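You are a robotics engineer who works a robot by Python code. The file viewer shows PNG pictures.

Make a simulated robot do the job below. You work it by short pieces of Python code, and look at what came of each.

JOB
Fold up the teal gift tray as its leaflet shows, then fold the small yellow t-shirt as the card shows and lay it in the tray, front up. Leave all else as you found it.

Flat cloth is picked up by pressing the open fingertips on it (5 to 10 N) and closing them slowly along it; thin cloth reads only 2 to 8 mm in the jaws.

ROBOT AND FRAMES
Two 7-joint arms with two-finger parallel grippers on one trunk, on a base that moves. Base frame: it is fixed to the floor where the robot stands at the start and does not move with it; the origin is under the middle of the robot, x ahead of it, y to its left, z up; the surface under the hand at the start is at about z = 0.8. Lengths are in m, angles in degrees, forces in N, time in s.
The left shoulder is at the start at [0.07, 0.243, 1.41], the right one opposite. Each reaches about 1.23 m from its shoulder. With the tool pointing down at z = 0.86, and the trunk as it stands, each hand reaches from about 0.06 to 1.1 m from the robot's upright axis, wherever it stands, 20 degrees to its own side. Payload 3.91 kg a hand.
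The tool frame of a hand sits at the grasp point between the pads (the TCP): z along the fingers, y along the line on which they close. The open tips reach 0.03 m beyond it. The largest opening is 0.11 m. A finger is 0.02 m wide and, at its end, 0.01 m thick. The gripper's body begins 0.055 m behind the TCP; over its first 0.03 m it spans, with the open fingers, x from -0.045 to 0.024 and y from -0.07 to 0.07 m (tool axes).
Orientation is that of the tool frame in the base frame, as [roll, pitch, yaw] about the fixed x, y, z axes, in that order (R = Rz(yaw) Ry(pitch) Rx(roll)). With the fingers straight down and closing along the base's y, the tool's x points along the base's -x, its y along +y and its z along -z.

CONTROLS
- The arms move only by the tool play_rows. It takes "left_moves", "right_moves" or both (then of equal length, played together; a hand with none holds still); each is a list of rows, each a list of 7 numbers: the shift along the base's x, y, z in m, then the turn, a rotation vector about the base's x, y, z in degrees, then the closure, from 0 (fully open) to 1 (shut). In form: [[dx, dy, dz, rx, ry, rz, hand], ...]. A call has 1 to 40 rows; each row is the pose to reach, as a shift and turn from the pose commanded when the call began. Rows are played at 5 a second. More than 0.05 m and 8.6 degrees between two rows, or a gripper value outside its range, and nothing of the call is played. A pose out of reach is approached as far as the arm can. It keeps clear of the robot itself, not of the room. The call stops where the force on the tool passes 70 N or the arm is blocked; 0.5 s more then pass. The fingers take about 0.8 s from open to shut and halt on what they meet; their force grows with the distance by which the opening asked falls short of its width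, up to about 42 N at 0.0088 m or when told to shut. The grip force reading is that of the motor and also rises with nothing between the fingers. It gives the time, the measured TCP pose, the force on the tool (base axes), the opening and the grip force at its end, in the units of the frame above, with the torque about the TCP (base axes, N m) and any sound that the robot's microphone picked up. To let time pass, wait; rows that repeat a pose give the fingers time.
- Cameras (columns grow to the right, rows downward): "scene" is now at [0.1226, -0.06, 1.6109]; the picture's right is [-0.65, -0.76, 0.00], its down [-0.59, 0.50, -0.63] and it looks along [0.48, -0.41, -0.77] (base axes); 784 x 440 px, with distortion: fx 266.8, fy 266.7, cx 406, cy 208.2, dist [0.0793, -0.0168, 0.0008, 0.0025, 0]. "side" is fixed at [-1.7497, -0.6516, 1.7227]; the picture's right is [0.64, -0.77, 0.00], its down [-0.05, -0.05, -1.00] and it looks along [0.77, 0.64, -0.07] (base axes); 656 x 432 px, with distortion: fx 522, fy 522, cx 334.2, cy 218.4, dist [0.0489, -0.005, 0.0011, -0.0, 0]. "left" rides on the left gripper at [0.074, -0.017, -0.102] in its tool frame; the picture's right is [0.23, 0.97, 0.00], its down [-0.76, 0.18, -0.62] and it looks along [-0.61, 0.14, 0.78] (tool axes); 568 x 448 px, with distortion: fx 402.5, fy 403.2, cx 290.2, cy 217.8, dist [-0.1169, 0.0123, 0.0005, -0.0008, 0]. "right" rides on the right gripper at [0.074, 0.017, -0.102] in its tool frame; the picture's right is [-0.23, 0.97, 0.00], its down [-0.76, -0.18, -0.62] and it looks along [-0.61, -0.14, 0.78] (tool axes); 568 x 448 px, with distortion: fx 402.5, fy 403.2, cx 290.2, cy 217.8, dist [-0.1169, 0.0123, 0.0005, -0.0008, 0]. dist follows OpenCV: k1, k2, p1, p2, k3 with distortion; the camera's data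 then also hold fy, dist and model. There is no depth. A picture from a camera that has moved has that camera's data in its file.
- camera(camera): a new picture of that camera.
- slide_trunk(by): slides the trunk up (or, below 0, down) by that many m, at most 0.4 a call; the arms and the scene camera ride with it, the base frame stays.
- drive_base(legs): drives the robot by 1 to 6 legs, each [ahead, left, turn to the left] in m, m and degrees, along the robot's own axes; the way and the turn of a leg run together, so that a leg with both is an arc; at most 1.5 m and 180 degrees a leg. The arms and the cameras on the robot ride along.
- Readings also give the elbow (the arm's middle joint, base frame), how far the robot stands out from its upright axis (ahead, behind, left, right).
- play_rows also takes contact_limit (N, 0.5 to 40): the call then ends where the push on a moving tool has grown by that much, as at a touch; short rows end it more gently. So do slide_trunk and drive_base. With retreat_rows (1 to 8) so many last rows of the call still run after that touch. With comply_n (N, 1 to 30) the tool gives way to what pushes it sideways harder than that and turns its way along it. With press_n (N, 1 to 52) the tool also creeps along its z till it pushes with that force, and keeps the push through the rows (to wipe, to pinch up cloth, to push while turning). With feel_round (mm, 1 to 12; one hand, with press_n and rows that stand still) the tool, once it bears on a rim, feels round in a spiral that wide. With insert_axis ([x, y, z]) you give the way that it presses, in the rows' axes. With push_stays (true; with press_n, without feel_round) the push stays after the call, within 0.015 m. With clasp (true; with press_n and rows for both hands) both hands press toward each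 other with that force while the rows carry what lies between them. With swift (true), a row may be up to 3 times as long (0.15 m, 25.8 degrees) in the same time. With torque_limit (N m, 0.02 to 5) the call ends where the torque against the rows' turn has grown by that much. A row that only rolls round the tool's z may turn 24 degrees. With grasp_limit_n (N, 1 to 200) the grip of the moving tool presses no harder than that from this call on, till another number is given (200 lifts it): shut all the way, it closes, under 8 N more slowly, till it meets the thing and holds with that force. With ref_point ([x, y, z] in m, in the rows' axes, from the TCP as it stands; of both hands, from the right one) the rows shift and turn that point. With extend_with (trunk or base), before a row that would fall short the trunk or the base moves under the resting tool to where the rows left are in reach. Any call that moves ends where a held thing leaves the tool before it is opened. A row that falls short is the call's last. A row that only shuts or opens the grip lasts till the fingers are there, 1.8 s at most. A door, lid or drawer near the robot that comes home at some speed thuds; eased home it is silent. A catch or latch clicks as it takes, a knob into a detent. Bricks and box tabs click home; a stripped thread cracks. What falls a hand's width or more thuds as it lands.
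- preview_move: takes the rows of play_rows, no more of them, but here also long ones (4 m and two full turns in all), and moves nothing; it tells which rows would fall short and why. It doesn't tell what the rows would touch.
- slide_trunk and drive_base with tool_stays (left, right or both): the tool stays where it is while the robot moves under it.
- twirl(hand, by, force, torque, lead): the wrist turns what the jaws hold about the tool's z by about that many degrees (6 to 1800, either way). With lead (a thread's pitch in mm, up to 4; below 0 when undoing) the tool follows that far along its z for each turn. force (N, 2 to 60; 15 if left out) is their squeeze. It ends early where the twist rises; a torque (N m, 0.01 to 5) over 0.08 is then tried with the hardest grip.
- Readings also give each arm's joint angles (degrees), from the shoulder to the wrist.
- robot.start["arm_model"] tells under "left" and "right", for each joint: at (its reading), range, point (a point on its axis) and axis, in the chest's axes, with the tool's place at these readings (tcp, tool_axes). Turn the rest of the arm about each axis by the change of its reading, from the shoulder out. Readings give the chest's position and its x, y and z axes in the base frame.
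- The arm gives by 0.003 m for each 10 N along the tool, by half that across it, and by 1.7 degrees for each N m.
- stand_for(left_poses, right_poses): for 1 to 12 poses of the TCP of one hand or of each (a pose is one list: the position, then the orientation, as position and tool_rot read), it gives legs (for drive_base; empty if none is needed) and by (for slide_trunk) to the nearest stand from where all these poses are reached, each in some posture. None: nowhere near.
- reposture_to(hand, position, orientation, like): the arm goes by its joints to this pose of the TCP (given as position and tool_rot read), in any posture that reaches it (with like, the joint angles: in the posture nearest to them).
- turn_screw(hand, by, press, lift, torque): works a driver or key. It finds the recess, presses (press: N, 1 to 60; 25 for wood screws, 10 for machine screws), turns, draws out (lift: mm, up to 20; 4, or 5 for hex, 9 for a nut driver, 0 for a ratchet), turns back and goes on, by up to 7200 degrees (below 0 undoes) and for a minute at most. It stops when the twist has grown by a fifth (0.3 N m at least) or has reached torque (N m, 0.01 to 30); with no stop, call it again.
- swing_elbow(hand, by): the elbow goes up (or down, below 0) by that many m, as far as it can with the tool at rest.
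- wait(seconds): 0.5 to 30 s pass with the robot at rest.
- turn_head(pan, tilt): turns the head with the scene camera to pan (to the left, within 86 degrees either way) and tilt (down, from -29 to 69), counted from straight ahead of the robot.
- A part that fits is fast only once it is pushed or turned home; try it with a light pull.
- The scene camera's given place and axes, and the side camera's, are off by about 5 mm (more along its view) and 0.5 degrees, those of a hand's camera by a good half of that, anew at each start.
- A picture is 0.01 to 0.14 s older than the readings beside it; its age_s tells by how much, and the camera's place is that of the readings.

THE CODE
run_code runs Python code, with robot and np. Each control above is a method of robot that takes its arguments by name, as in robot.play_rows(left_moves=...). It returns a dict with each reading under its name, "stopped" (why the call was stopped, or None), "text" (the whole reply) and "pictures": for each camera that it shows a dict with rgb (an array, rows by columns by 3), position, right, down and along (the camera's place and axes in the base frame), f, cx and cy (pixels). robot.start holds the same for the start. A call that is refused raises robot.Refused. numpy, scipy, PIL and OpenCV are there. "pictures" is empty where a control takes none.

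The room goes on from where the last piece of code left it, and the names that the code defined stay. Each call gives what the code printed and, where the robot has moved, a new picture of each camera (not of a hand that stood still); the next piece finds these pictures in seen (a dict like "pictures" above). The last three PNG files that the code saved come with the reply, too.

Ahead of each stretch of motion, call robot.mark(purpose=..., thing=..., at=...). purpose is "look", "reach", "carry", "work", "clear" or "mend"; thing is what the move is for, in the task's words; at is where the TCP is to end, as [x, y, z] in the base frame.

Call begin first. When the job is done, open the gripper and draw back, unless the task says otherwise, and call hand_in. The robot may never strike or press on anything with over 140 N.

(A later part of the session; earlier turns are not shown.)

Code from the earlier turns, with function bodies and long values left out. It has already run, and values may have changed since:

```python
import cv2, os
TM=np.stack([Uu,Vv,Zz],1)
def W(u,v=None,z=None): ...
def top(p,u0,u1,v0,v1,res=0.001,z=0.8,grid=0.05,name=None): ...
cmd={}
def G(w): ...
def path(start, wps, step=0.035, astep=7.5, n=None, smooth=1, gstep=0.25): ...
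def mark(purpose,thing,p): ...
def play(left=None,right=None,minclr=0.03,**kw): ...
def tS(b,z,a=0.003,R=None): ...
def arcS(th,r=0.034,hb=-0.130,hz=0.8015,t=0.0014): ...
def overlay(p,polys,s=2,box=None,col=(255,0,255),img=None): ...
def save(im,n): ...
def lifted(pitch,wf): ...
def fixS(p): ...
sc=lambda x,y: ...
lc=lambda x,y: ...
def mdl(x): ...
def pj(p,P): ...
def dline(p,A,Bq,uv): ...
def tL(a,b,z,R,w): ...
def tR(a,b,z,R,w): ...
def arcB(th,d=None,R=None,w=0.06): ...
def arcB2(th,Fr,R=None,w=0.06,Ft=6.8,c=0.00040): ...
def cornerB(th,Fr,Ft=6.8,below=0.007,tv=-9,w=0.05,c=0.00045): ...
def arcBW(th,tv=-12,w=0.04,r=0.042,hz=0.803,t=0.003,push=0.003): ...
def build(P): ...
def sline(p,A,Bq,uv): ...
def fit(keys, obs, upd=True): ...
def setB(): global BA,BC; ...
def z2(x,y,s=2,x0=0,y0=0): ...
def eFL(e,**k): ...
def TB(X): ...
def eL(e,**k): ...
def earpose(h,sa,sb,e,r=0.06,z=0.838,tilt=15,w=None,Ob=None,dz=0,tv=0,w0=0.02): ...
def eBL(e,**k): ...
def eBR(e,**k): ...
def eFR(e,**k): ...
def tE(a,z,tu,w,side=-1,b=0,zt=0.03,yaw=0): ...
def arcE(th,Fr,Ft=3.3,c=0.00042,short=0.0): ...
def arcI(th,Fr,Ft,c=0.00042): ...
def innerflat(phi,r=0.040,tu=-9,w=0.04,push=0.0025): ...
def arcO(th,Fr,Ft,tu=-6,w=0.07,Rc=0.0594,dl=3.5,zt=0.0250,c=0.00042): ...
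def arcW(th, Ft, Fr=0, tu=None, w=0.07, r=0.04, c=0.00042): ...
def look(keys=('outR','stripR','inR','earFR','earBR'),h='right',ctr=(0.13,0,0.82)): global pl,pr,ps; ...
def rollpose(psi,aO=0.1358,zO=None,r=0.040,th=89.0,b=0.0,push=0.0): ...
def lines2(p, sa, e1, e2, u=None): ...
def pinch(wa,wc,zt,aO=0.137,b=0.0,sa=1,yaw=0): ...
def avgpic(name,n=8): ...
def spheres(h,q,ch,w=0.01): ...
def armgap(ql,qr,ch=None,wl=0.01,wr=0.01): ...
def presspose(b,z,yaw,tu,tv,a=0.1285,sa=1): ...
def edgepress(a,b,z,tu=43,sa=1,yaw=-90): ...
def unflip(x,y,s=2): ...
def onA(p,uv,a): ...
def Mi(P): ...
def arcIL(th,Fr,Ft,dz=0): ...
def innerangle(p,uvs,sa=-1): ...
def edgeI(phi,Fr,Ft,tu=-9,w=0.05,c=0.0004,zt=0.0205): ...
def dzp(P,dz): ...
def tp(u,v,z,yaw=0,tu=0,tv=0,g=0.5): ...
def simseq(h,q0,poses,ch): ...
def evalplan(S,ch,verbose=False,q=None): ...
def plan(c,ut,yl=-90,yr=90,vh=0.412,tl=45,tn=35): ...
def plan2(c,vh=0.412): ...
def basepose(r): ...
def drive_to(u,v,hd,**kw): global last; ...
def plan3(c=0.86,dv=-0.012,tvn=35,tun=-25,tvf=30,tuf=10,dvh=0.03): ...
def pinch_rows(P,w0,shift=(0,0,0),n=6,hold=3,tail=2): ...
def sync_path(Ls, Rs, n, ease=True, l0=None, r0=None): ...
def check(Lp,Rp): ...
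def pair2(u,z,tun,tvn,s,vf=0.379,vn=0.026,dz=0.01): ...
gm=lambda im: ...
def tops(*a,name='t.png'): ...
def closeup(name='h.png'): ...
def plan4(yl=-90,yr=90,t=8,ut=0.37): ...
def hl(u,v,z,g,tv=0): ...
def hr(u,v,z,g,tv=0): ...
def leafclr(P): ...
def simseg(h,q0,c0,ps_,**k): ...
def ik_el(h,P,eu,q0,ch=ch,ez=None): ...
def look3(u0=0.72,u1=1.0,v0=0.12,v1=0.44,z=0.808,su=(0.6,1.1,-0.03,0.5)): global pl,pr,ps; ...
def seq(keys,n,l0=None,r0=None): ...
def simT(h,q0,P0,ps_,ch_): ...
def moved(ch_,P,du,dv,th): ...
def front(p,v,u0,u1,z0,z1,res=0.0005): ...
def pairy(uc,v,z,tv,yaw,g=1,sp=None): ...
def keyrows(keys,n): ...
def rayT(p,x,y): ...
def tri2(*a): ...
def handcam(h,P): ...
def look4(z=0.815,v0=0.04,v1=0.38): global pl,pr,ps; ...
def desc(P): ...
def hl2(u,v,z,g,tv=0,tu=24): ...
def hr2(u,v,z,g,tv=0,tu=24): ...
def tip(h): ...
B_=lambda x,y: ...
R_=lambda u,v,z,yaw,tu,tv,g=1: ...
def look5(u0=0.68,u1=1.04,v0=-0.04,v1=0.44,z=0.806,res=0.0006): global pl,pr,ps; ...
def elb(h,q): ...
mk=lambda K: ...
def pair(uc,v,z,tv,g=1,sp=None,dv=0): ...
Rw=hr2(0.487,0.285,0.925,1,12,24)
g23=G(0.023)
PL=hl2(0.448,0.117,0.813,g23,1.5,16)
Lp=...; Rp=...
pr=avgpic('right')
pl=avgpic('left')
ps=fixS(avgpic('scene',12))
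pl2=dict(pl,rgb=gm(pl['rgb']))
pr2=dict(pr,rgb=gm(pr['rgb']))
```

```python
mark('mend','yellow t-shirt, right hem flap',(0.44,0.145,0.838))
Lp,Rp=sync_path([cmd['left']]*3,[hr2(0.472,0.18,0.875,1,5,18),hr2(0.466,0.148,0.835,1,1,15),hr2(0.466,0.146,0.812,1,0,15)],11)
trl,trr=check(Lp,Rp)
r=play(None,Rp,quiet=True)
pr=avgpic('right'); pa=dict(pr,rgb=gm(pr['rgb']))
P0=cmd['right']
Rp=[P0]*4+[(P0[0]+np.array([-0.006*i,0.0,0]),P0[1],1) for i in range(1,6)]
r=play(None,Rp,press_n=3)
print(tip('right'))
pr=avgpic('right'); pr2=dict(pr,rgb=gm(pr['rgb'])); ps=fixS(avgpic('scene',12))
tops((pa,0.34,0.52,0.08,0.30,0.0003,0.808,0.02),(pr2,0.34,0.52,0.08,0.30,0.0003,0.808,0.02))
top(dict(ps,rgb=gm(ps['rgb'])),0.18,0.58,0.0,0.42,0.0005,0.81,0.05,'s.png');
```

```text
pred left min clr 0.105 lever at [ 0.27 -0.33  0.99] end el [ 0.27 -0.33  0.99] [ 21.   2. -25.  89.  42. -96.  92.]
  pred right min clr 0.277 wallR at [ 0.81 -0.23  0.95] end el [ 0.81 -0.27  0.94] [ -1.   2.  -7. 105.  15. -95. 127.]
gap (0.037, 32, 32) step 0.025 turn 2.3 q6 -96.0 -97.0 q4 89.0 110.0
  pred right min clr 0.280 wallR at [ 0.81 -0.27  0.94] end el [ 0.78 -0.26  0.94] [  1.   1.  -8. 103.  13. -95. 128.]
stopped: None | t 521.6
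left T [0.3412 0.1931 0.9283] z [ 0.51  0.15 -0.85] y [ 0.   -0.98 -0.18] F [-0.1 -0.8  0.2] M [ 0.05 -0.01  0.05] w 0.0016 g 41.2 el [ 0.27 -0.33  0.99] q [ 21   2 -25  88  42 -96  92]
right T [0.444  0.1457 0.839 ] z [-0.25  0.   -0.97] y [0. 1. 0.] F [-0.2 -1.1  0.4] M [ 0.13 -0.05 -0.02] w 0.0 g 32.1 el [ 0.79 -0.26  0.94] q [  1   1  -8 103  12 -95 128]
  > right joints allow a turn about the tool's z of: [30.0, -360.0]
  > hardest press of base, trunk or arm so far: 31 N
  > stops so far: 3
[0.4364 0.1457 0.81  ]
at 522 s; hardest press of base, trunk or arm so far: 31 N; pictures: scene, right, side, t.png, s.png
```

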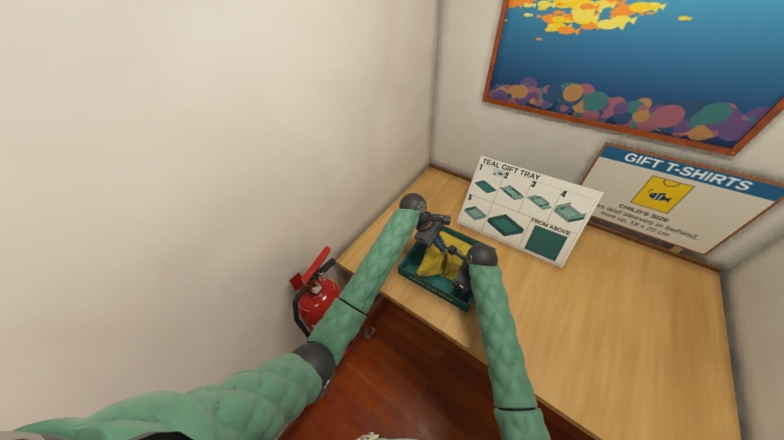

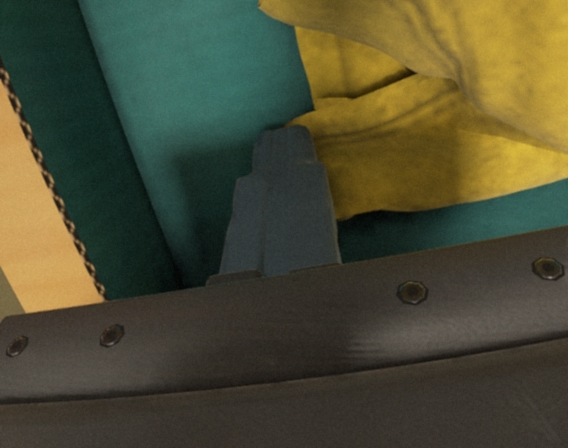

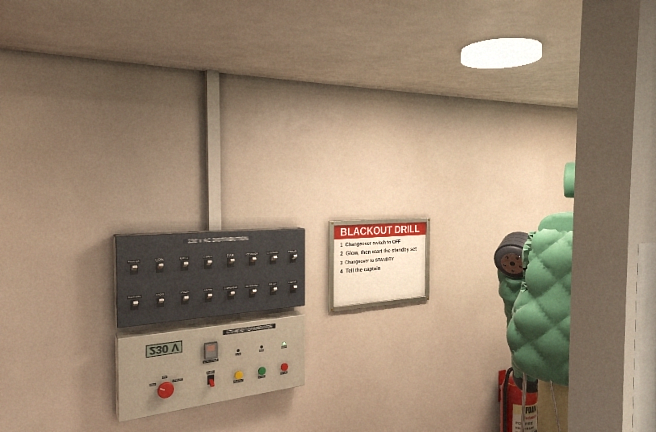

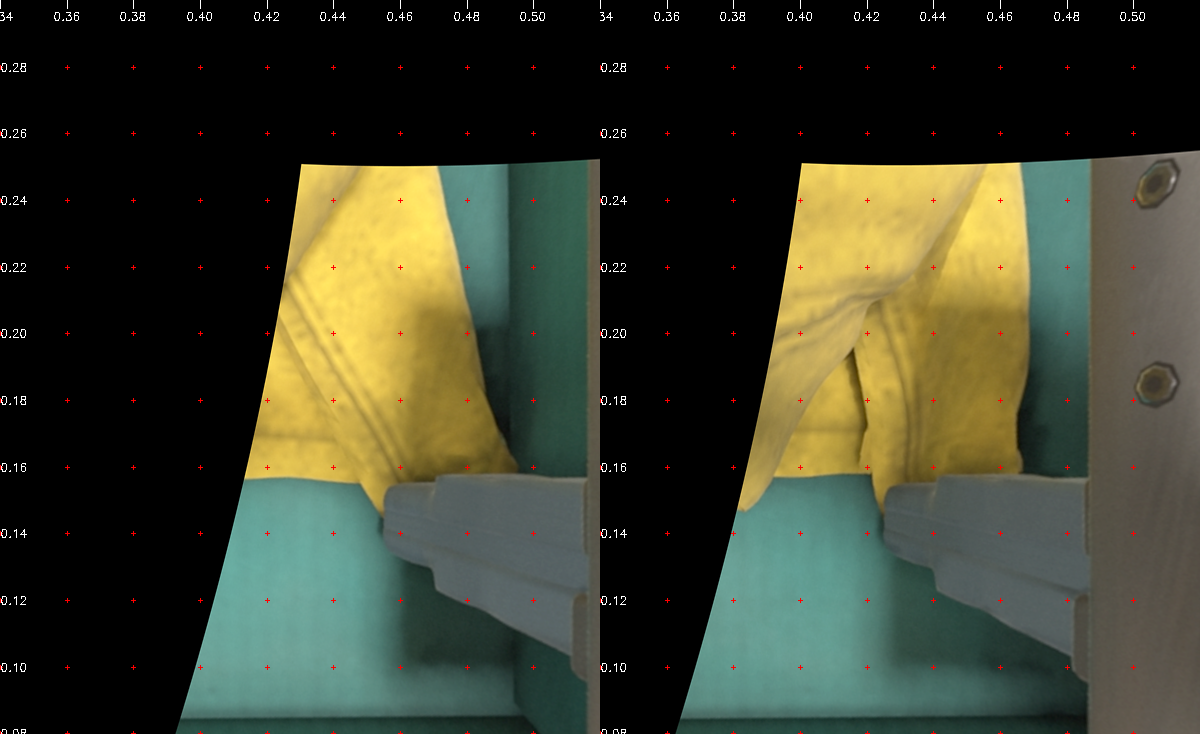

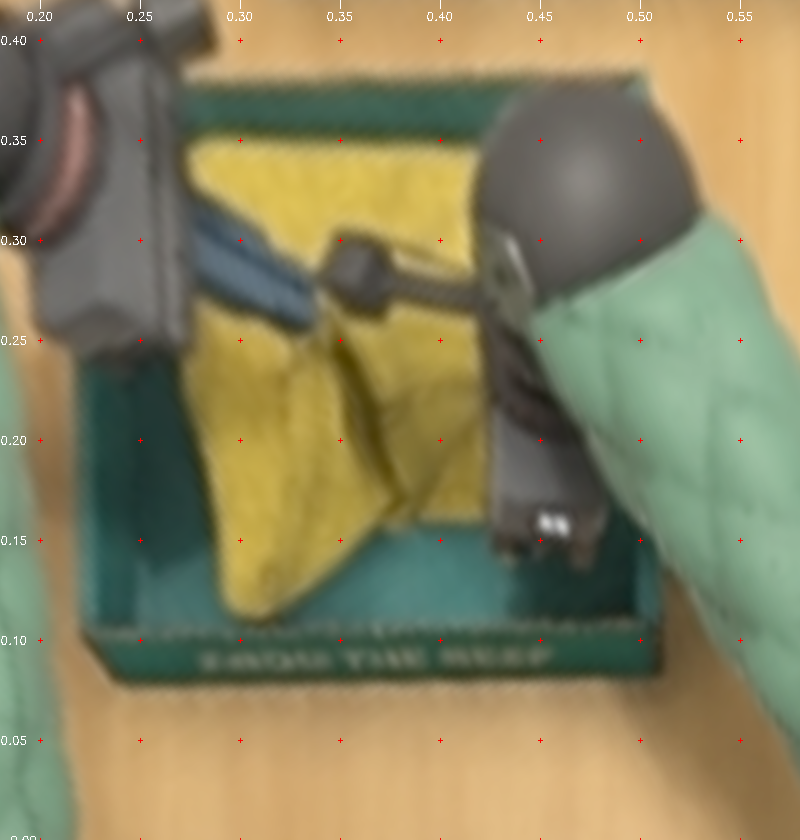

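```python
P0=cmd['right']
Rp=[(P0[0]+np.array([-0.004*i,0.0,0]),P0[1],1) for i in range(1,4)]
t=tip('right')+[-0.012,0,0]
Rp+=path(Rp[-1],[hr2(t[0]+0.001,t[1],0.83,1,0,15),hr2(t[0]+0.02,t[1]+0.015,0.875,1,3,18)],n=5)
Lp=[cmd['left']]*len(Rp); check(Lp,Rp)
r=play(None,Rp)
pr=avgpic('right'); pl=avgpic('left'); ps=fixS(avgpic('scene',12))
pl2=dict(pl,rgb=gm(pl['rgb'])); pr2=dict(pr,rgb=gm(pr['rgb']))
tops((pl2,0.28,0.52,0.05,0.35,0.0004,0.81,0.02),(pr2,0.28,0.52,0.05,0.35,0.0004,0.81,0.02))
```

```text
pred left min clr 0.104 lever at [ 0.27 -0.33  0.99] end el [ 0.27 -0.33  0.99] [ 21.   2. -25.  88.  42. -96.  92.]
  pred right min clr 0.300 wallR at [ 0.78 -0.25  0.94] end el [ 0.78 -0.25  0.94] [  2.   1.  -6. 110.  15. -98. 128.]
gap (0.013, 32, 32) step 0.017 turn 1.4 q6 -96.0 -98.0 q4 88.0 110.0
  pred right min clr 0.300 wallR at [ 0.78 -0.25  0.94] end el [ 0.78 -0.25  0.94] [  2.   1.  -6. 110.  15. -98. 128.]
stopped: None | t 527.2
left T [0.3412 0.1932 0.9281] z [ 0.51  0.15 -0.85] y [ 0.   -0.98 -0.18] F [-0.  -0.8  0.2] M [0.04 0.01 0.05] w 0.0016 g 41.8 el [ 0.27 -0.33  0.99] q [ 21   2 -25  88  42 -96  92]
right T [0.4535 0.1602 0.9026] z [-0.31  0.05 -0.95] y [0.   1.   0.05] F [-0.  -1.1  0.3] M [ 0.16 -0.01 -0.03] w 0.0 g 32.1 el [ 0.79 -0.25  0.94] q [  2   1  -6 110  14 -98 128]
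  > right joints allow a turn about the tool's z of: [30.0, -360.0]
  > hardest press of base, trunk or arm so far: 31 N
  > stops so far: 3
at 527 s; hardest press of base, trunk or arm so far: 31 N; pictures: scene, right, side, t.png
```

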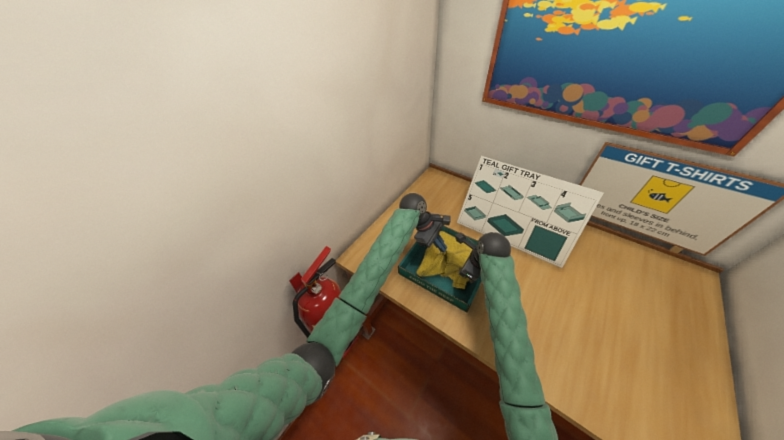

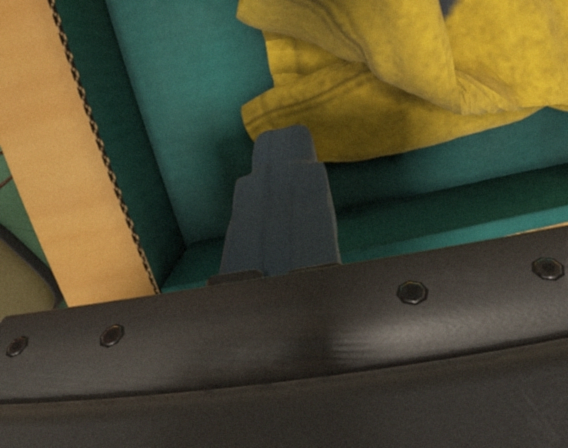

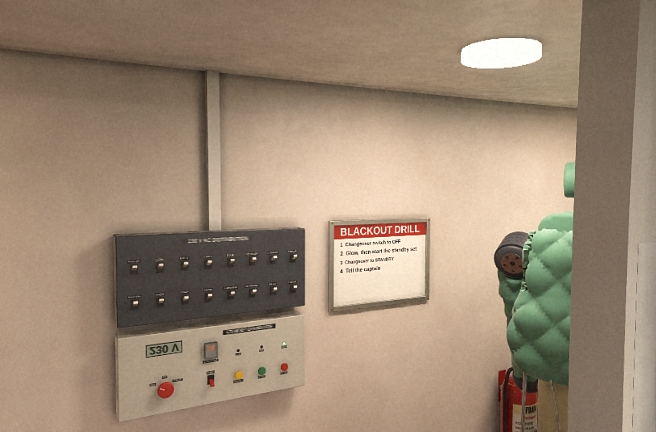

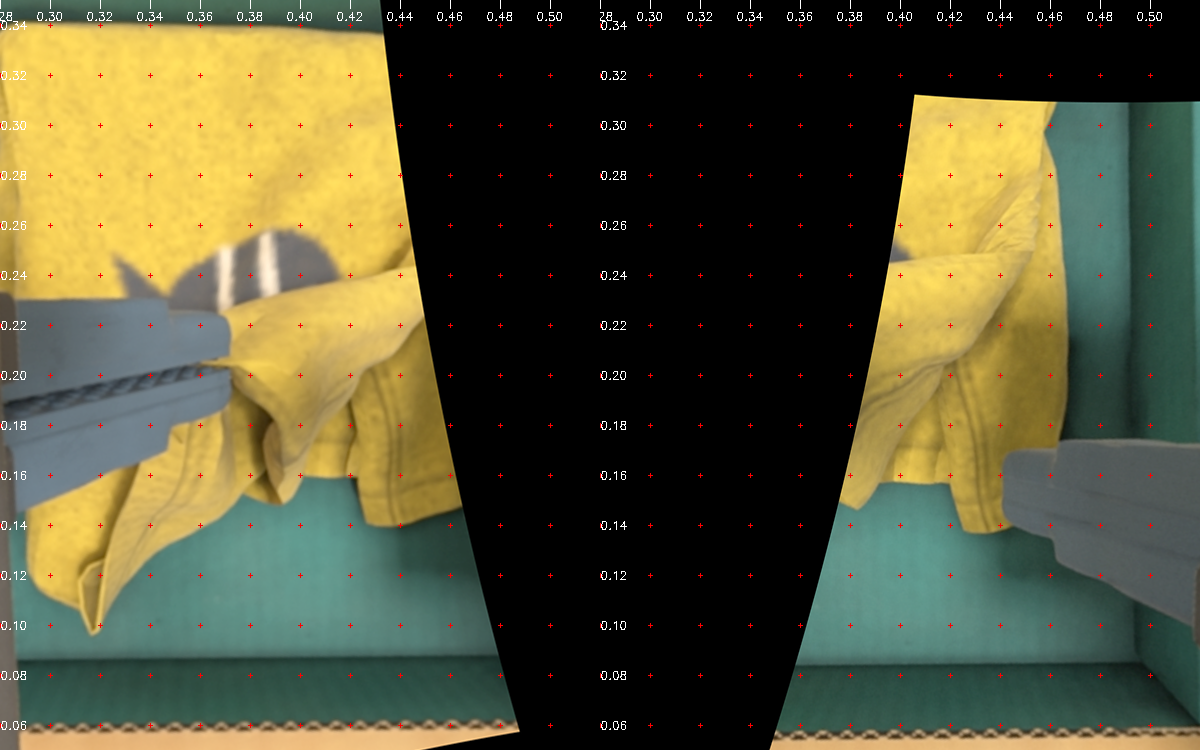

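```python
mark('mend','yellow t-shirt, right shoulder',(0.443,0.121,0.848))
Lp,Rp=sync_path([hl2(0.362,0.194,0.906,1,10,30),hl2(0.390,0.172,0.905,1,8,27),hl2(0.424,0.144,0.882,1,6,22),hl2(0.448,0.125,0.845,1,3,17),hl2(0.452,0.121,0.820,1,1.5,16)],
                [hr2(0.475,0.205,0.895,1,7,22),hr2(0.487,0.265,0.92,1,11,24),Rw,Rw,Rw],17)
trl,trr=check(Lp,Rp)
if min(armgap(a,b)[0] for a,b in zip(trl,trr))>0.012:
    r=play(Lp,Rp)
    pl=avgpic('left'); pr=avgpic('right'); ps=fixS(avgpic('scene',12))
    pl2=dict(pl,rgb=gm(pl['rgb'])); pr2=dict(pr,rgb=gm(pr['rgb']))
    tops((pl2,0.28,0.52,0.05,0.35,0.0004,0.812,0.02),(pr2,0.28,0.52,0.05,0.35,0.0004,0.812,0.02))
```

```text
pred left min clr 0.104 lever at [ 0.27 -0.33  0.99] end el [ 0.31 -0.38  0.96] [ 14.   1. -38.  92.  25. -97. 103.]
  pred right min clr 0.280 wallR at [ 0.8  -0.2   0.95] end el [ 0.8  -0.18  0.96] [  8.   6.   1. 106.  22. -92. 120.]
gap (0.017, 32, 32) step 0.024 turn 2.4 q6 -98.0 -98.0 q4 89.0 110.0
  pred left min clr 0.104 lever at [ 0.27 -0.33  0.99] end el [ 0.31 -0.38  0.96] [ 14.   1. -38.  92.  25. -97. 103.]
  pred right min clr 0.280 wallR at [ 0.8  -0.2   0.95] end el [ 0.8  -0.18  0.96] [  8.   6.   1. 106.  22. -92. 120.]
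stopped: None | t 531.0
left T [0.4442 0.1193 0.846 ] z [ 0.27  0.03 -0.96] y [-0.01 -1.   -0.03] F [-0.2 -0.5  0.4] M [ 0.1  -0.    0.03] w 0.0016 g 41.7 el [ 0.31 -0.38  0.96] q [ 14   2 -38  92  25 -97 102]
right T [0.4994 0.2799 0.9512] z [-0.41  0.19 -0.89] y [0.   0.98 0.2 ] F [-0.2 -0.8  0.2] M [ 0.12 -0.04 -0.03] w 0.0 g 32.5 el [ 0.81 -0.17  0.96] q [  8   6   0 106  22 -92 121]
  > left joints allow a turn about the tool's z of: [310.0, -40.0]
  > right joints allow a turn about the tool's z of: [50.0, -350.0]
  > hardest press of base, trunk or arm so far: 31 N
  > stops so far: 3
at 531 s; hardest press of base, trunk or arm so far: 31 N; pictures: scene, right, left, side, t.png
```

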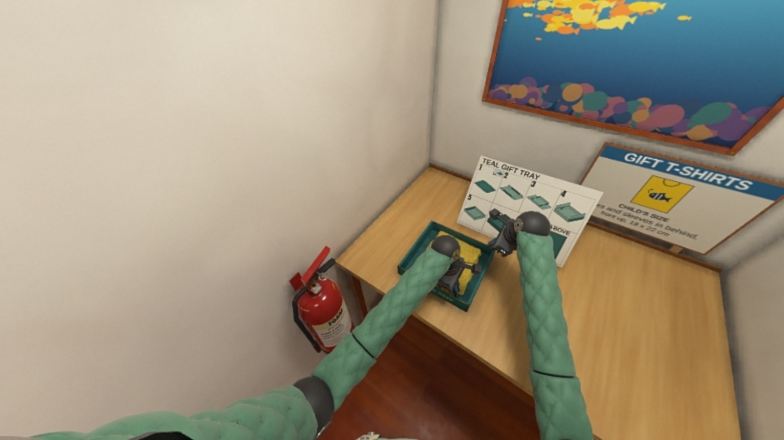

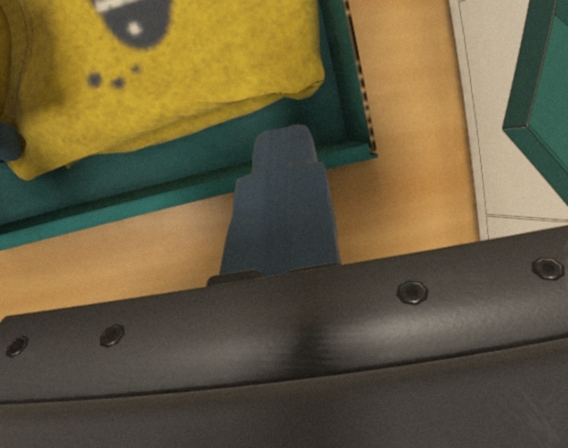

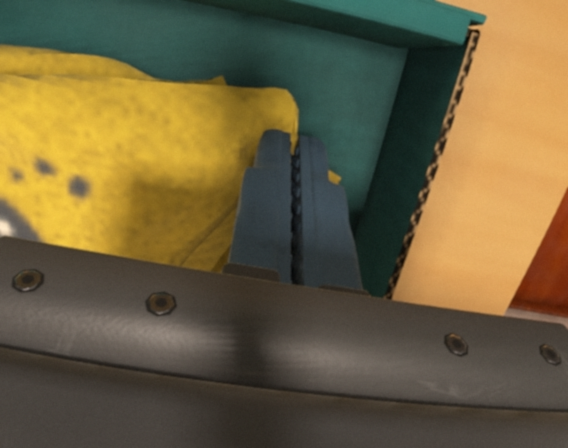

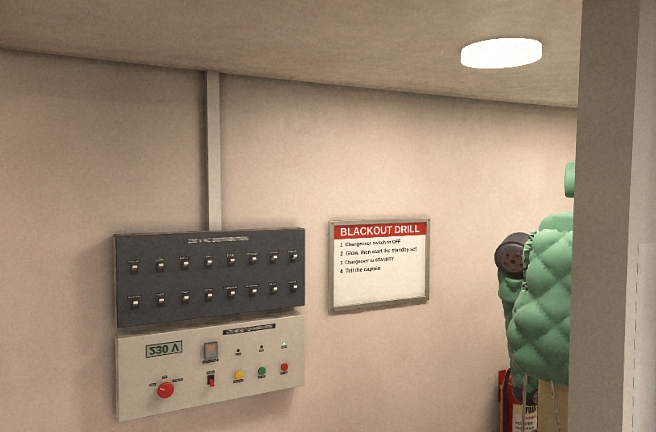

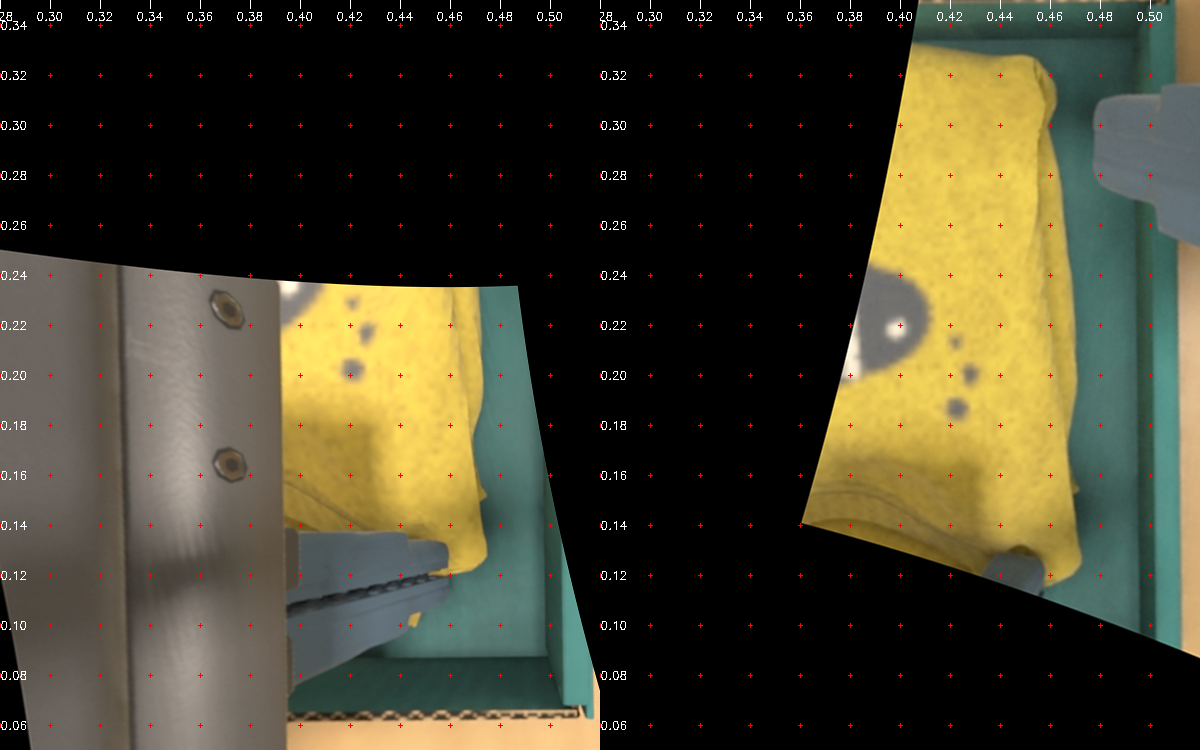

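```python
mark('clear','folded yellow t-shirt',(0.29,0.2,0.95))
g16=G(0.016)
L0=hl2(0.451,0.121,0.819,g16,0.5,16)
Lp,_=sync_path([hl2(0.450,0.116,0.824,g16,0,16),hl2(0.445,0.116,0.868,g16,2,17),hl2(0.375,0.16,0.915,G(0.03),5,21),hl2(0.305,0.205,0.93,G(0.05),9,22)],[cmd['right']]*4,11,l0=L0)
Lp=[L0,L0]+Lp
Rp=[cmd['right']]*7+path(cmd['right'],[hr2(0.445,0.205,0.93,G(0.05),9,22)],n=6)
trl,trr=check(Lp,Rp)
if min(armgap(a,b)[0] for a,b in zip(trl,trr))>0.015:
    r=play(Lp,Rp)
    look4(0.812)
```

```text
pred left min clr 0.080 lever at [ 0.22 -0.32  1.  ] end el [ 0.22 -0.32  1.  ] [ 25.   5. -27.  90.  38. -98.  94.]
  pred right min clr 0.281 wallR at [ 0.8  -0.18  0.96] end el [ 0.78 -0.22  0.95] [  5.   2.  -5. 112.  17. -96. 126.]
gap (0.04, 32, 32) step 0.038 turn 1.7 q6 -102.0 -96.0 q4 90.0 112.0
  pred left min clr 0.080 lever at [ 0.22 -0.32  1.  ] end el [ 0.22 -0.32  1.  ] [ 25.   5. -27.  90.  38. -98.  94.]
  pred right min clr 0.281 wallR at [ 0.8  -0.18  0.96] end el [ 0.78 -0.22  0.95] [  5.   2.  -5. 112.  17. -96. 126.]
stopped: None | t 534.2
left T [0.2937 0.2011 0.9551] z [ 0.37  0.14 -0.92] y [-0.   -0.99 -0.16] F [-0.2 -0.7  0.3] M [ 0.09 -0.02  0.04] w 0.0509 g 0.0 el [ 0.24 -0.32  1.  ] q [  24    4  -26   90   37 -100   93]
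right T [0.4564 0.2006 0.9571] z [-0.38  0.14 -0.91] y [-0.    0.99  0.16] F [-0.2 -0.9 -0.1] M [ 0.14 -0.01 -0.04] w 0.0499 g 0.0 el [ 0.79 -0.22  0.95] q [  4   2  -4 112  17 -96 126]
  > left joints allow a turn about the tool's z of: [290.0, -70.0]
  > right joints allow a turn about the tool's z of: [30.0, -360.0]
  > hardest press of base, trunk or arm so far: 31 N
  > stops so far: 3
at 534 s; hardest press of base, trunk or arm so far: 31 N; pictures: scene, right, left, side, s.png, t.png
```

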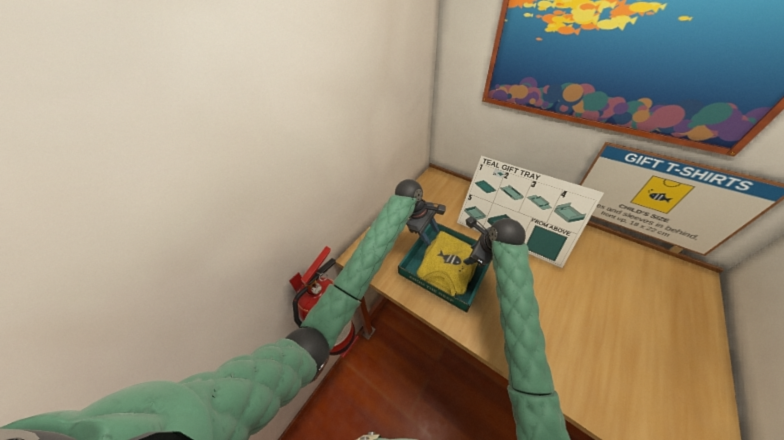

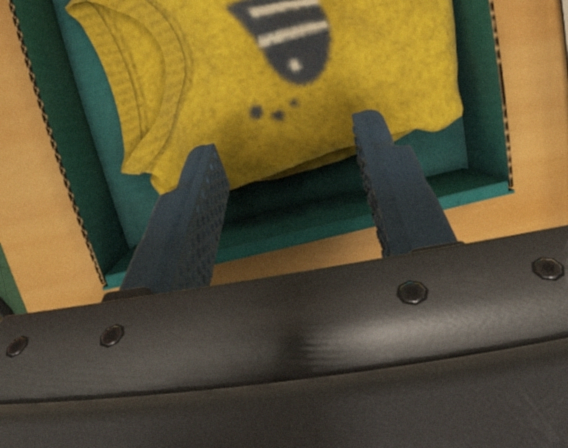

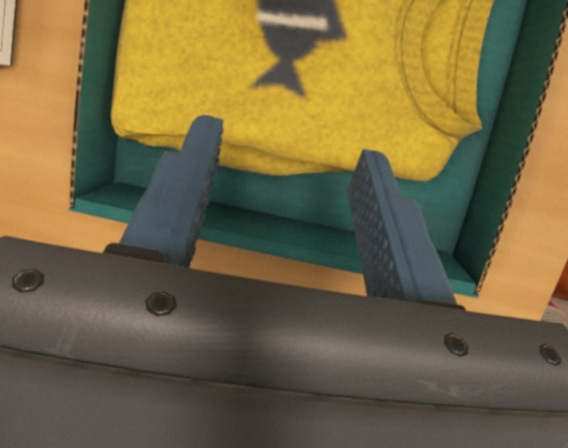

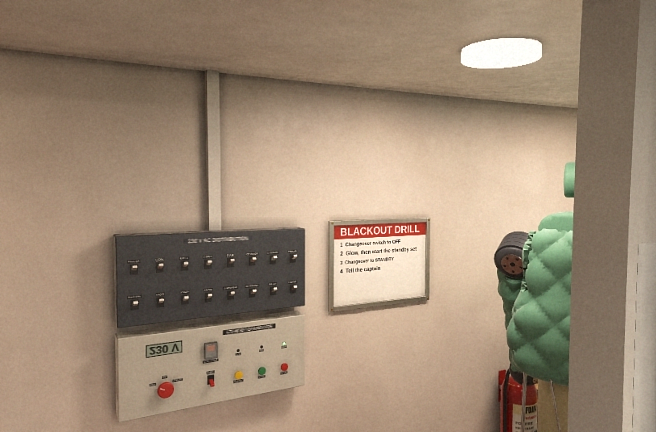

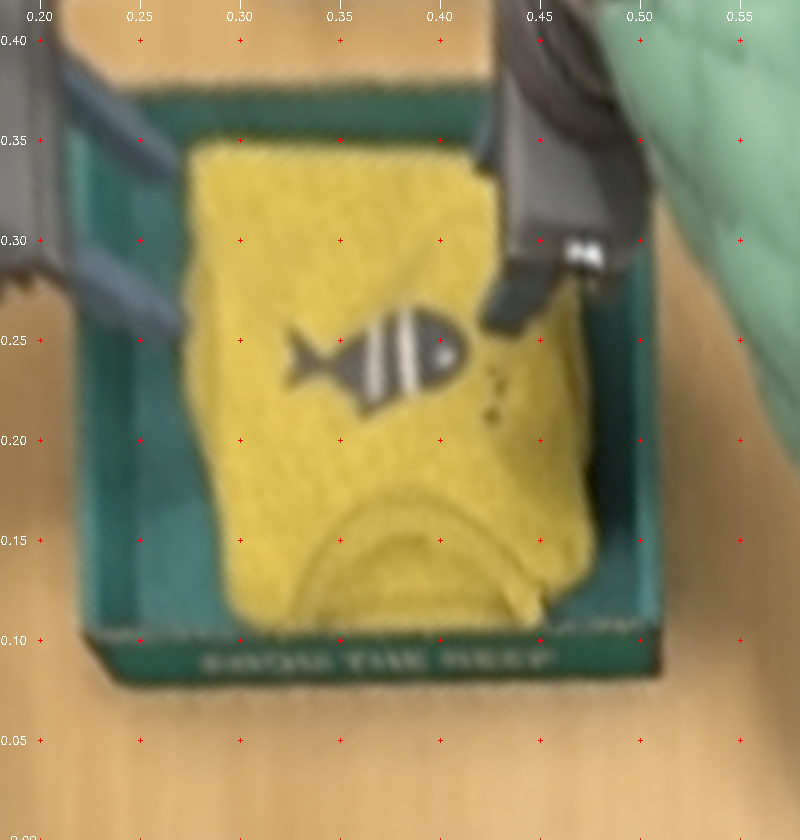

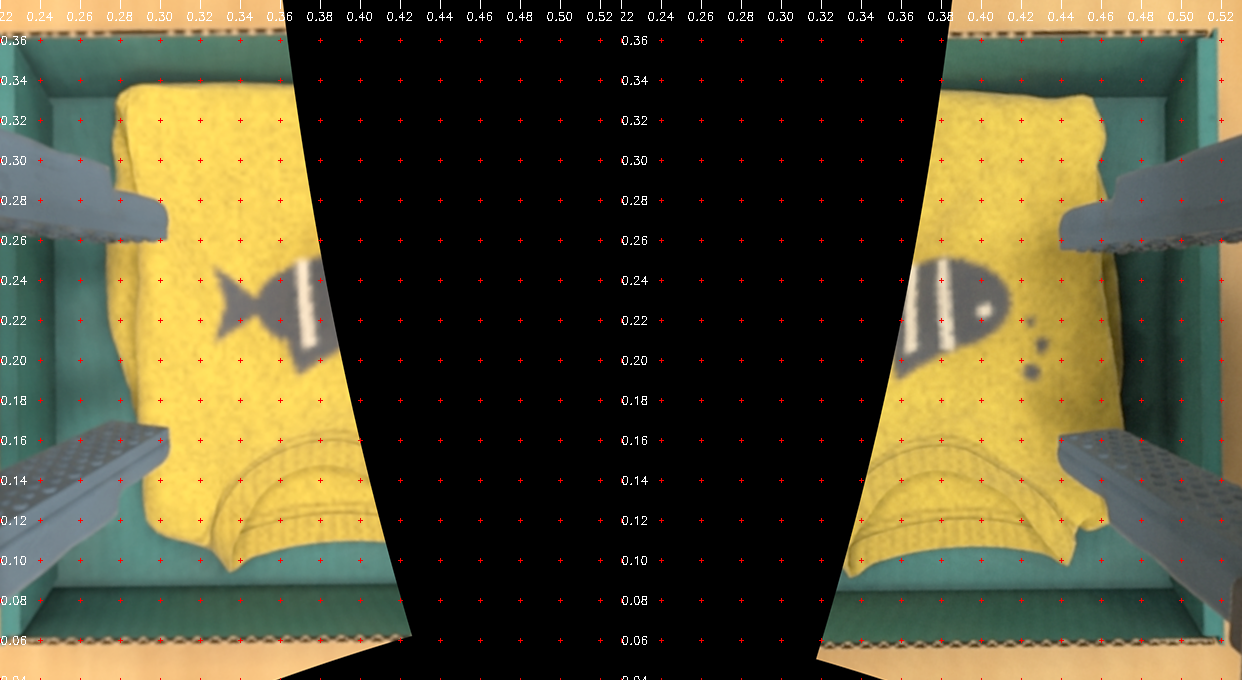

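```python
def ymask(p,z,u0=0.22,u1=0.52,v0=0.06,v1=0.36,res=0.0005):
    U,V=np.meshgrid(np.arange(u0,u1,res),np.arange(v1,v0,-res))
    P=np.stack([U,V,np.full_like(U,z)],-1).reshape(-1,3)
    Pw=(P-0)@TM.T+W([0,0,0])
    d=Pw-np.array(p['position']); x=d@np.array(p['right']); y=d@np.array(p['down']); zz=d@np.array(p['along'])
    K=np.array([[p['f'],0,p['cx']],[0,p.get('fy',p['f']),p['cy']],[0,0,1]])
    px,_=cv2.projectPoints(np.stack([x,y,zz],1),np.zeros(3),np.zeros(3),K,np.array(p['dist'],float))
    px=px.reshape(U.shape+(2,)).astype(np.float32)
    im=cv2.remap(np.asarray(p['rgb'],np.uint8),px[...,0],px[...,1],cv2.INTER_LINEAR)
    h=cv2.cvtColor(im,cv2.COLOR_RGB2HSV)
    return (h[...,0]>=20)&(h[...,0]<=35)&(h[...,1]>140),U,V
print(np.abs(W([0.3,0.2,0.8])-(np.array([0.3,0.2,0.8])@TM.T+W([0,0,0]))).max())
for z in (0.808,0.816):
    a,U,V=ymask(pl,z); b,_,_=ymask(pr,z)
    m=cv2.morphologyEx(((a&(U<0.385))|(b&(U>0.36))).astype(np.uint8),cv2.MORPH_OPEN,np.ones((5,5)))
    pts=np.stack([U[m>0],V[m>0]],1); pts=np.vstack([pts,[[0.474,0.135],[0.473,0.15]]]).astype(np.float32)
    print(z,cv2.minAreaRect(pts),pts.min(0),pts.max(0))
save((m*255).astype(np.uint8),'m.png')
ps=avgpic('scene',12); save(cv2.resize(gm(ps['rgb'])[200:330,370:530],None,fx=6,fy=6,interpolation=cv2.INTER_CUBIC),'s.png')
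```

```text
0.0
0.808 ((0.3726654648780823, 0.21918244659900665), (0.19786790013313293, 0.2472650110721588), 1.6288244724273682) [0.273  0.0945] [0.474  0.3405]
0.816 ((0.37339624762535095, 0.21866685152053833), (0.19639302790164948, 0.2401491105556488), 1.6211491823196411) [0.2745 0.0975] [0.474  0.3365]
at 534 s; hardest press of base, trunk or arm so far: 31 N; pictures: m.png, s.png
```

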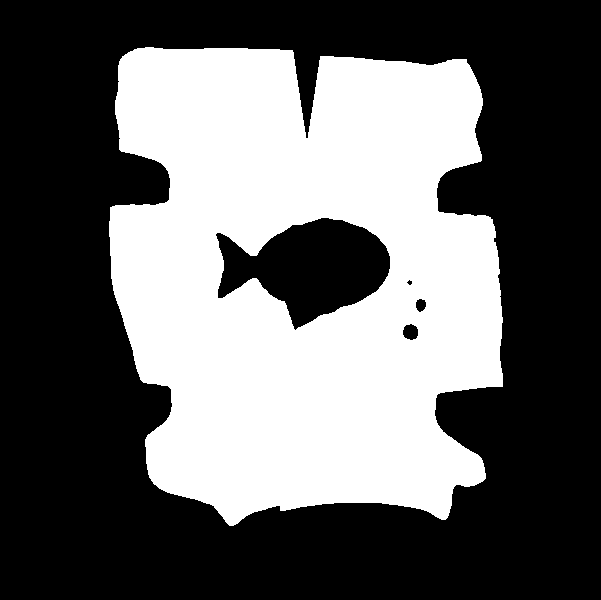

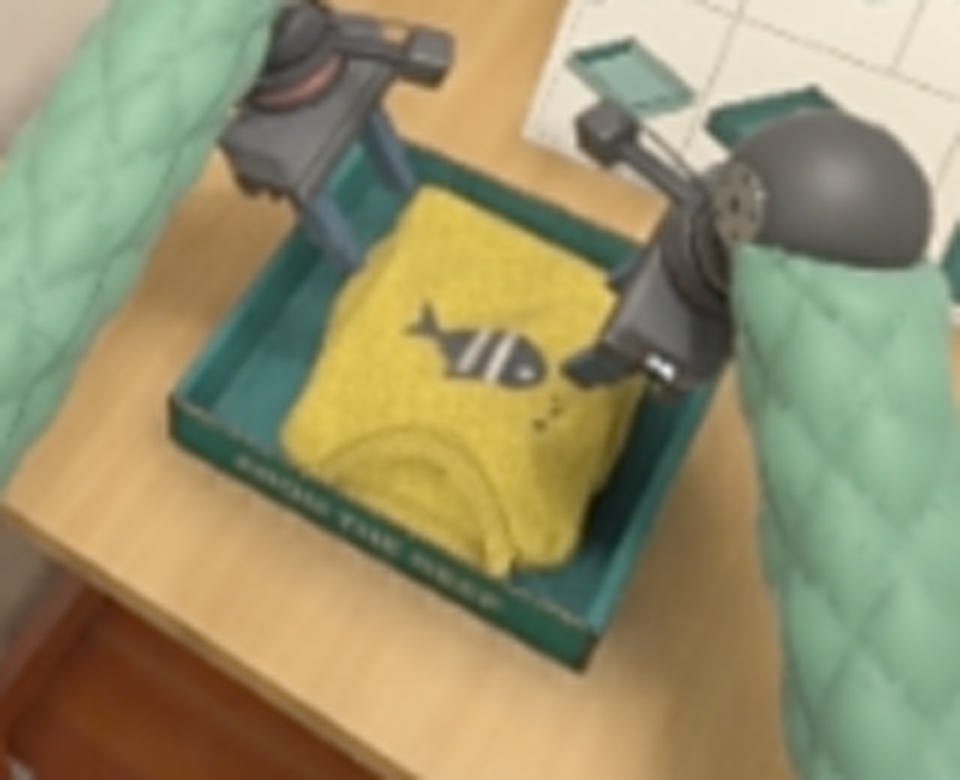

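```python
g28=G(0.028)
mark('work','folded yellow t-shirt, left edge',(0.274,0.238,0.836))
Lp,Rp=sync_path([hl2(0.264,0.236,0.872,g28,1,6),hl2(0.2605,0.238,0.845,g28,0,3),hl2(0.2605,0.238,0.8062,g28,0,3)],[hr2(0.462,0.20,0.94,G(0.06),10,22),hr2(0.467,0.198,0.943,G(0.065),10,22),hr2(0.47,0.197,0.945,G(0.07),10,22)],11)
Lp+=[hl2(0.2605+d,0.238,0.8062,g28,0,3) for d in (0.003,0.008,0.013,0.016)]
Rp+=[Rp[-1]]*4
trl,trr=check(Lp,Rp)
if min(armgap(a,b)[0] for a,b in zip(trl,trr))>0.015 and trl[:,5].min()>-104:
    r=play(Lp,Rp)
    pl=avgpic('left'); pr=avgpic('right')
    pl2=dict(pl,rgb=gm(pl['rgb'])); pr2=dict(pr,rgb=gm(pr['rgb']))
    tops((pl2,0.22,0.46,0.05,0.35,0.0004,0.81,0.02),(pr2,0.28,0.52,0.05,0.35,0.0004,0.812,0.02))
```

```text
pred left min clr 0.075 lever at [ 0.22 -0.27  1.03] end el [ 0.23 -0.27  1.03] [ 30.   3. -37.  71.  22. -94.  95.]
  pred right min clr 0.284 wallR at [ 0.8  -0.23  0.95] end el [ 0.8  -0.23  0.95] [  3.   4.  -3. 116.  18. -97. 125.]
gap (0.046, 32, 32) step 0.019 turn 4.4 q6 -100.0 -97.0 q4 71.0 116.0
  pred left min clr 0.075 lever at [ 0.22 -0.27  1.03] end el [ 0.23 -0.27  1.03] [ 30.   3. -37.  71.  22. -94.  95.]
  pred right min clr 0.284 wallR at [ 0.8  -0.23  0.95] end el [ 0.8  -0.23  0.95] [  3.   4.  -3. 116.  18. -97. 125.]
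stopped: None | t 537.6
left T [0.2753 0.2383 0.8335] z [ 0.05  0.   -1.  ] y [-0. -1. -0.] F [-0.3 -0.2  0.7] M [ 0.02 -0.03  0.  ] w 0.0278 g 0.1 el [ 0.23 -0.27  1.03] q [ 30   3 -37  71  22 -94  96]
right T [0.4817 0.193  0.9717] z [-0.38  0.16 -0.91] y [-0.    0.99  0.17] F [-0.3 -1.   0.2] M [ 0.15 -0.05 -0.05] w 0.071 g 0.1 el [ 0.8  -0.23  0.94] q [  3   4  -3 116  18 -98 125]
  > left joints allow a turn about the tool's z of: [290.0, -90.0]
  > right joints allow a turn about the tool's z of: [30.0, -360.0]
  > hardest press of base, trunk or arm so far: 31 N
  > stops so far: 3
at 538 s; hardest press of base, trunk or arm so far: 31 N; pictures: scene, right, left, side, t.png
```

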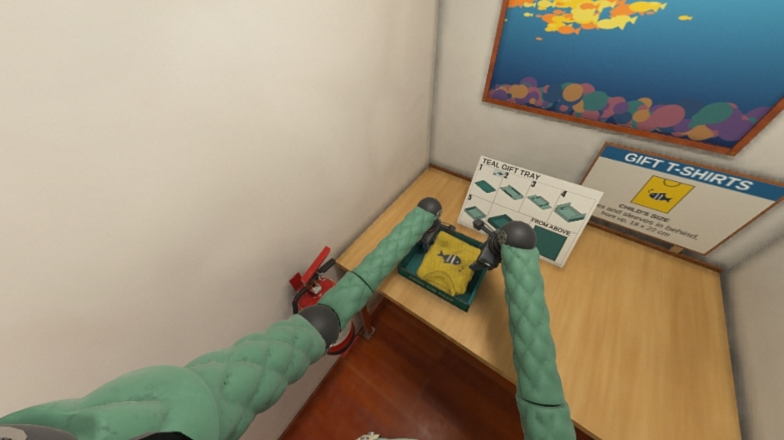

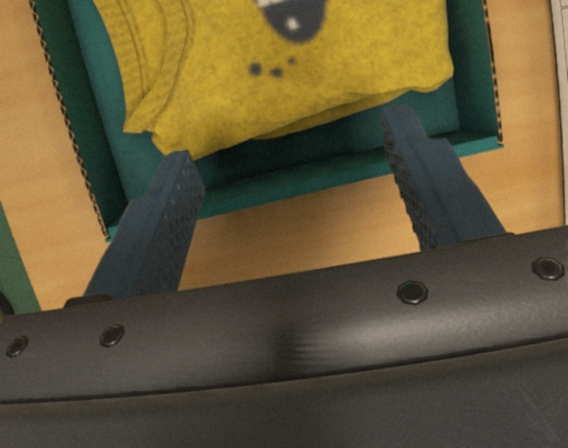

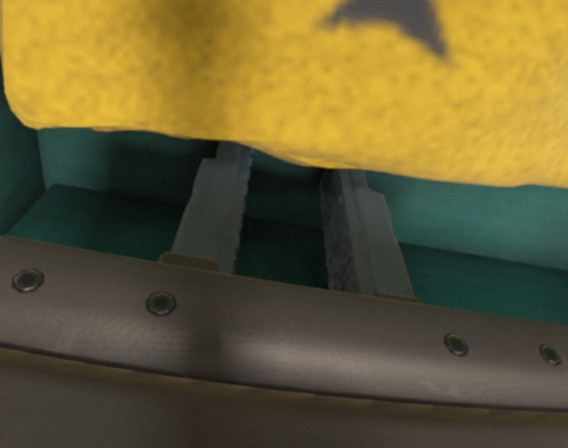

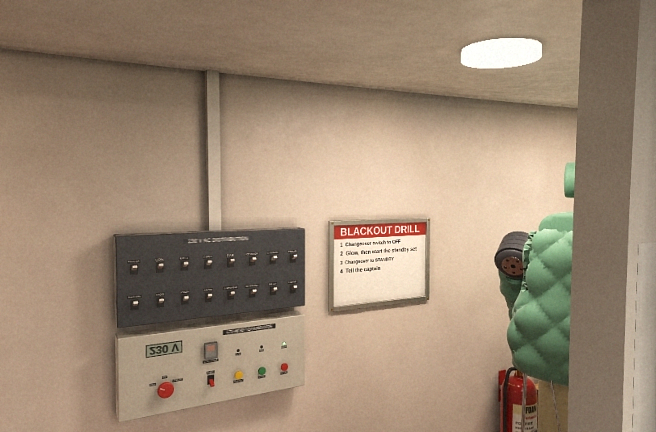

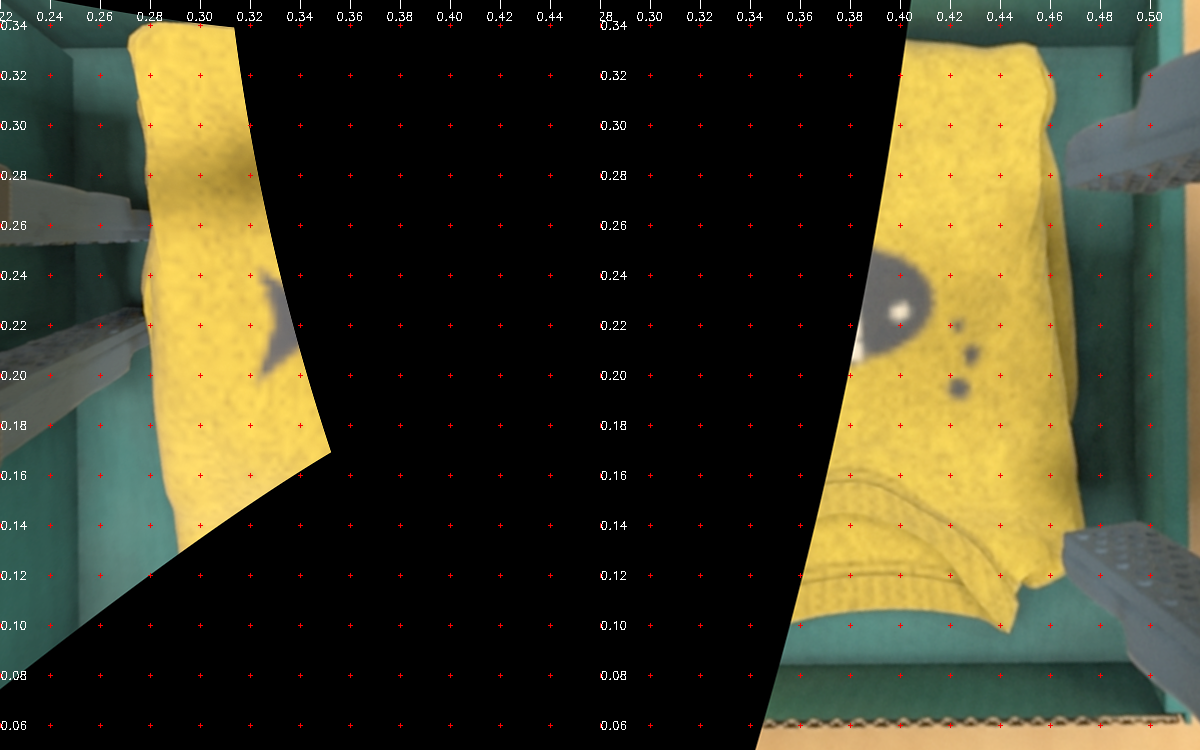

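```python
mark('clear','folded yellow t-shirt',(0.275,0.19,0.975))
Lp,_=sync_path([hl2(0.268,0.238,0.812,g28,0,3),hl2(0.265,0.236,0.85,g28,1,5),hl2(0.272,0.22,0.90,G(0.05),7,14),hl2(0.288,0.197,0.945,G(0.07),12,22)],[cmd['right']]*4,10)
trl,trr=check(Lp,[cmd['right']]*10)
r=play(Lp,None)
look4(0.812)
for z in (0.808,0.818):
    a,U,V=ymask(pl,z); b,_,_=ymask(pr,z)
    m=cv2.morphologyEx(((a&(U<0.385))|(b&(U>0.36))).astype(np.uint8),cv2.MORPH_OPEN,np.ones((5,5)))
    pts=np.stack([U[m>0],V[m>0]],1).astype(np.float32)
    print(z,cv2.minAreaRect(pts),pts.min(0),pts.max(0))
```

```text
pred left min clr 0.072 lever at [ 0.21 -0.3   1.01] end el [ 0.22 -0.33  1.  ] [ 23.   6. -25.  93.  38. -98.  93.]
  pred right min clr 0.285 wallR at [ 0.8  -0.23  0.95] end el [ 0.8  -0.23  0.95] [  3.   4.  -3. 116.  18. -97. 125.]
gap (0.083, 32, 32) step 0.023 turn 4.8 q6 -98.0 -98.0 q4 71.0 116.0
  pred left min clr 0.072 lever at [ 0.21 -0.3   1.01] end el [ 0.22 -0.33  1.  ] [ 23.   6. -25.  93.  38. -98.  93.]
stopped: None | t 540.0
left T [0.2764 0.1909 0.9702] z [ 0.37  0.2  -0.91] y [-0.   -0.98 -0.21] F [-0.2 -0.6  0.5] M [ 0.08 -0.    0.  ] w 0.0699 g 0.0 el [ 0.23 -0.33  1.  ] q [ 23   6 -25  93  38 -98  92]
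right T [0.4813 0.1925 0.9718] z [-0.38  0.16 -0.91] y [-0.    0.99  0.17] F [-0.3 -1.1 -0.2] M [ 0.15 -0.03 -0.05] w 0.071 g 0.1 el [ 0.8  -0.23  0.95] q [  3   4  -3 116  18 -97 125]
  > left joints allow a turn about the tool's z of: [280.0, -70.0]
  > hardest press of base, trunk or arm so far: 31 N
  > stops so far: 3
0.808 ((0.3744471073150635, 0.21998879313468933), (0.19279207289218903, 0.24838945269584656), 1.9001109600067139) [0.2765 0.0945] [0.4735 0.3415]
0.818 ((0.3745120167732239, 0.21870483458042145), (0.19098664820194244, 0.23979464173316956), 1.8734962940216064) [0.2775 0.0975] [0.4725 0.336 ]
at 540 s; hardest press of base, trunk or arm so far: 31 N; pictures: scene, left, side, s.png, t.png
```

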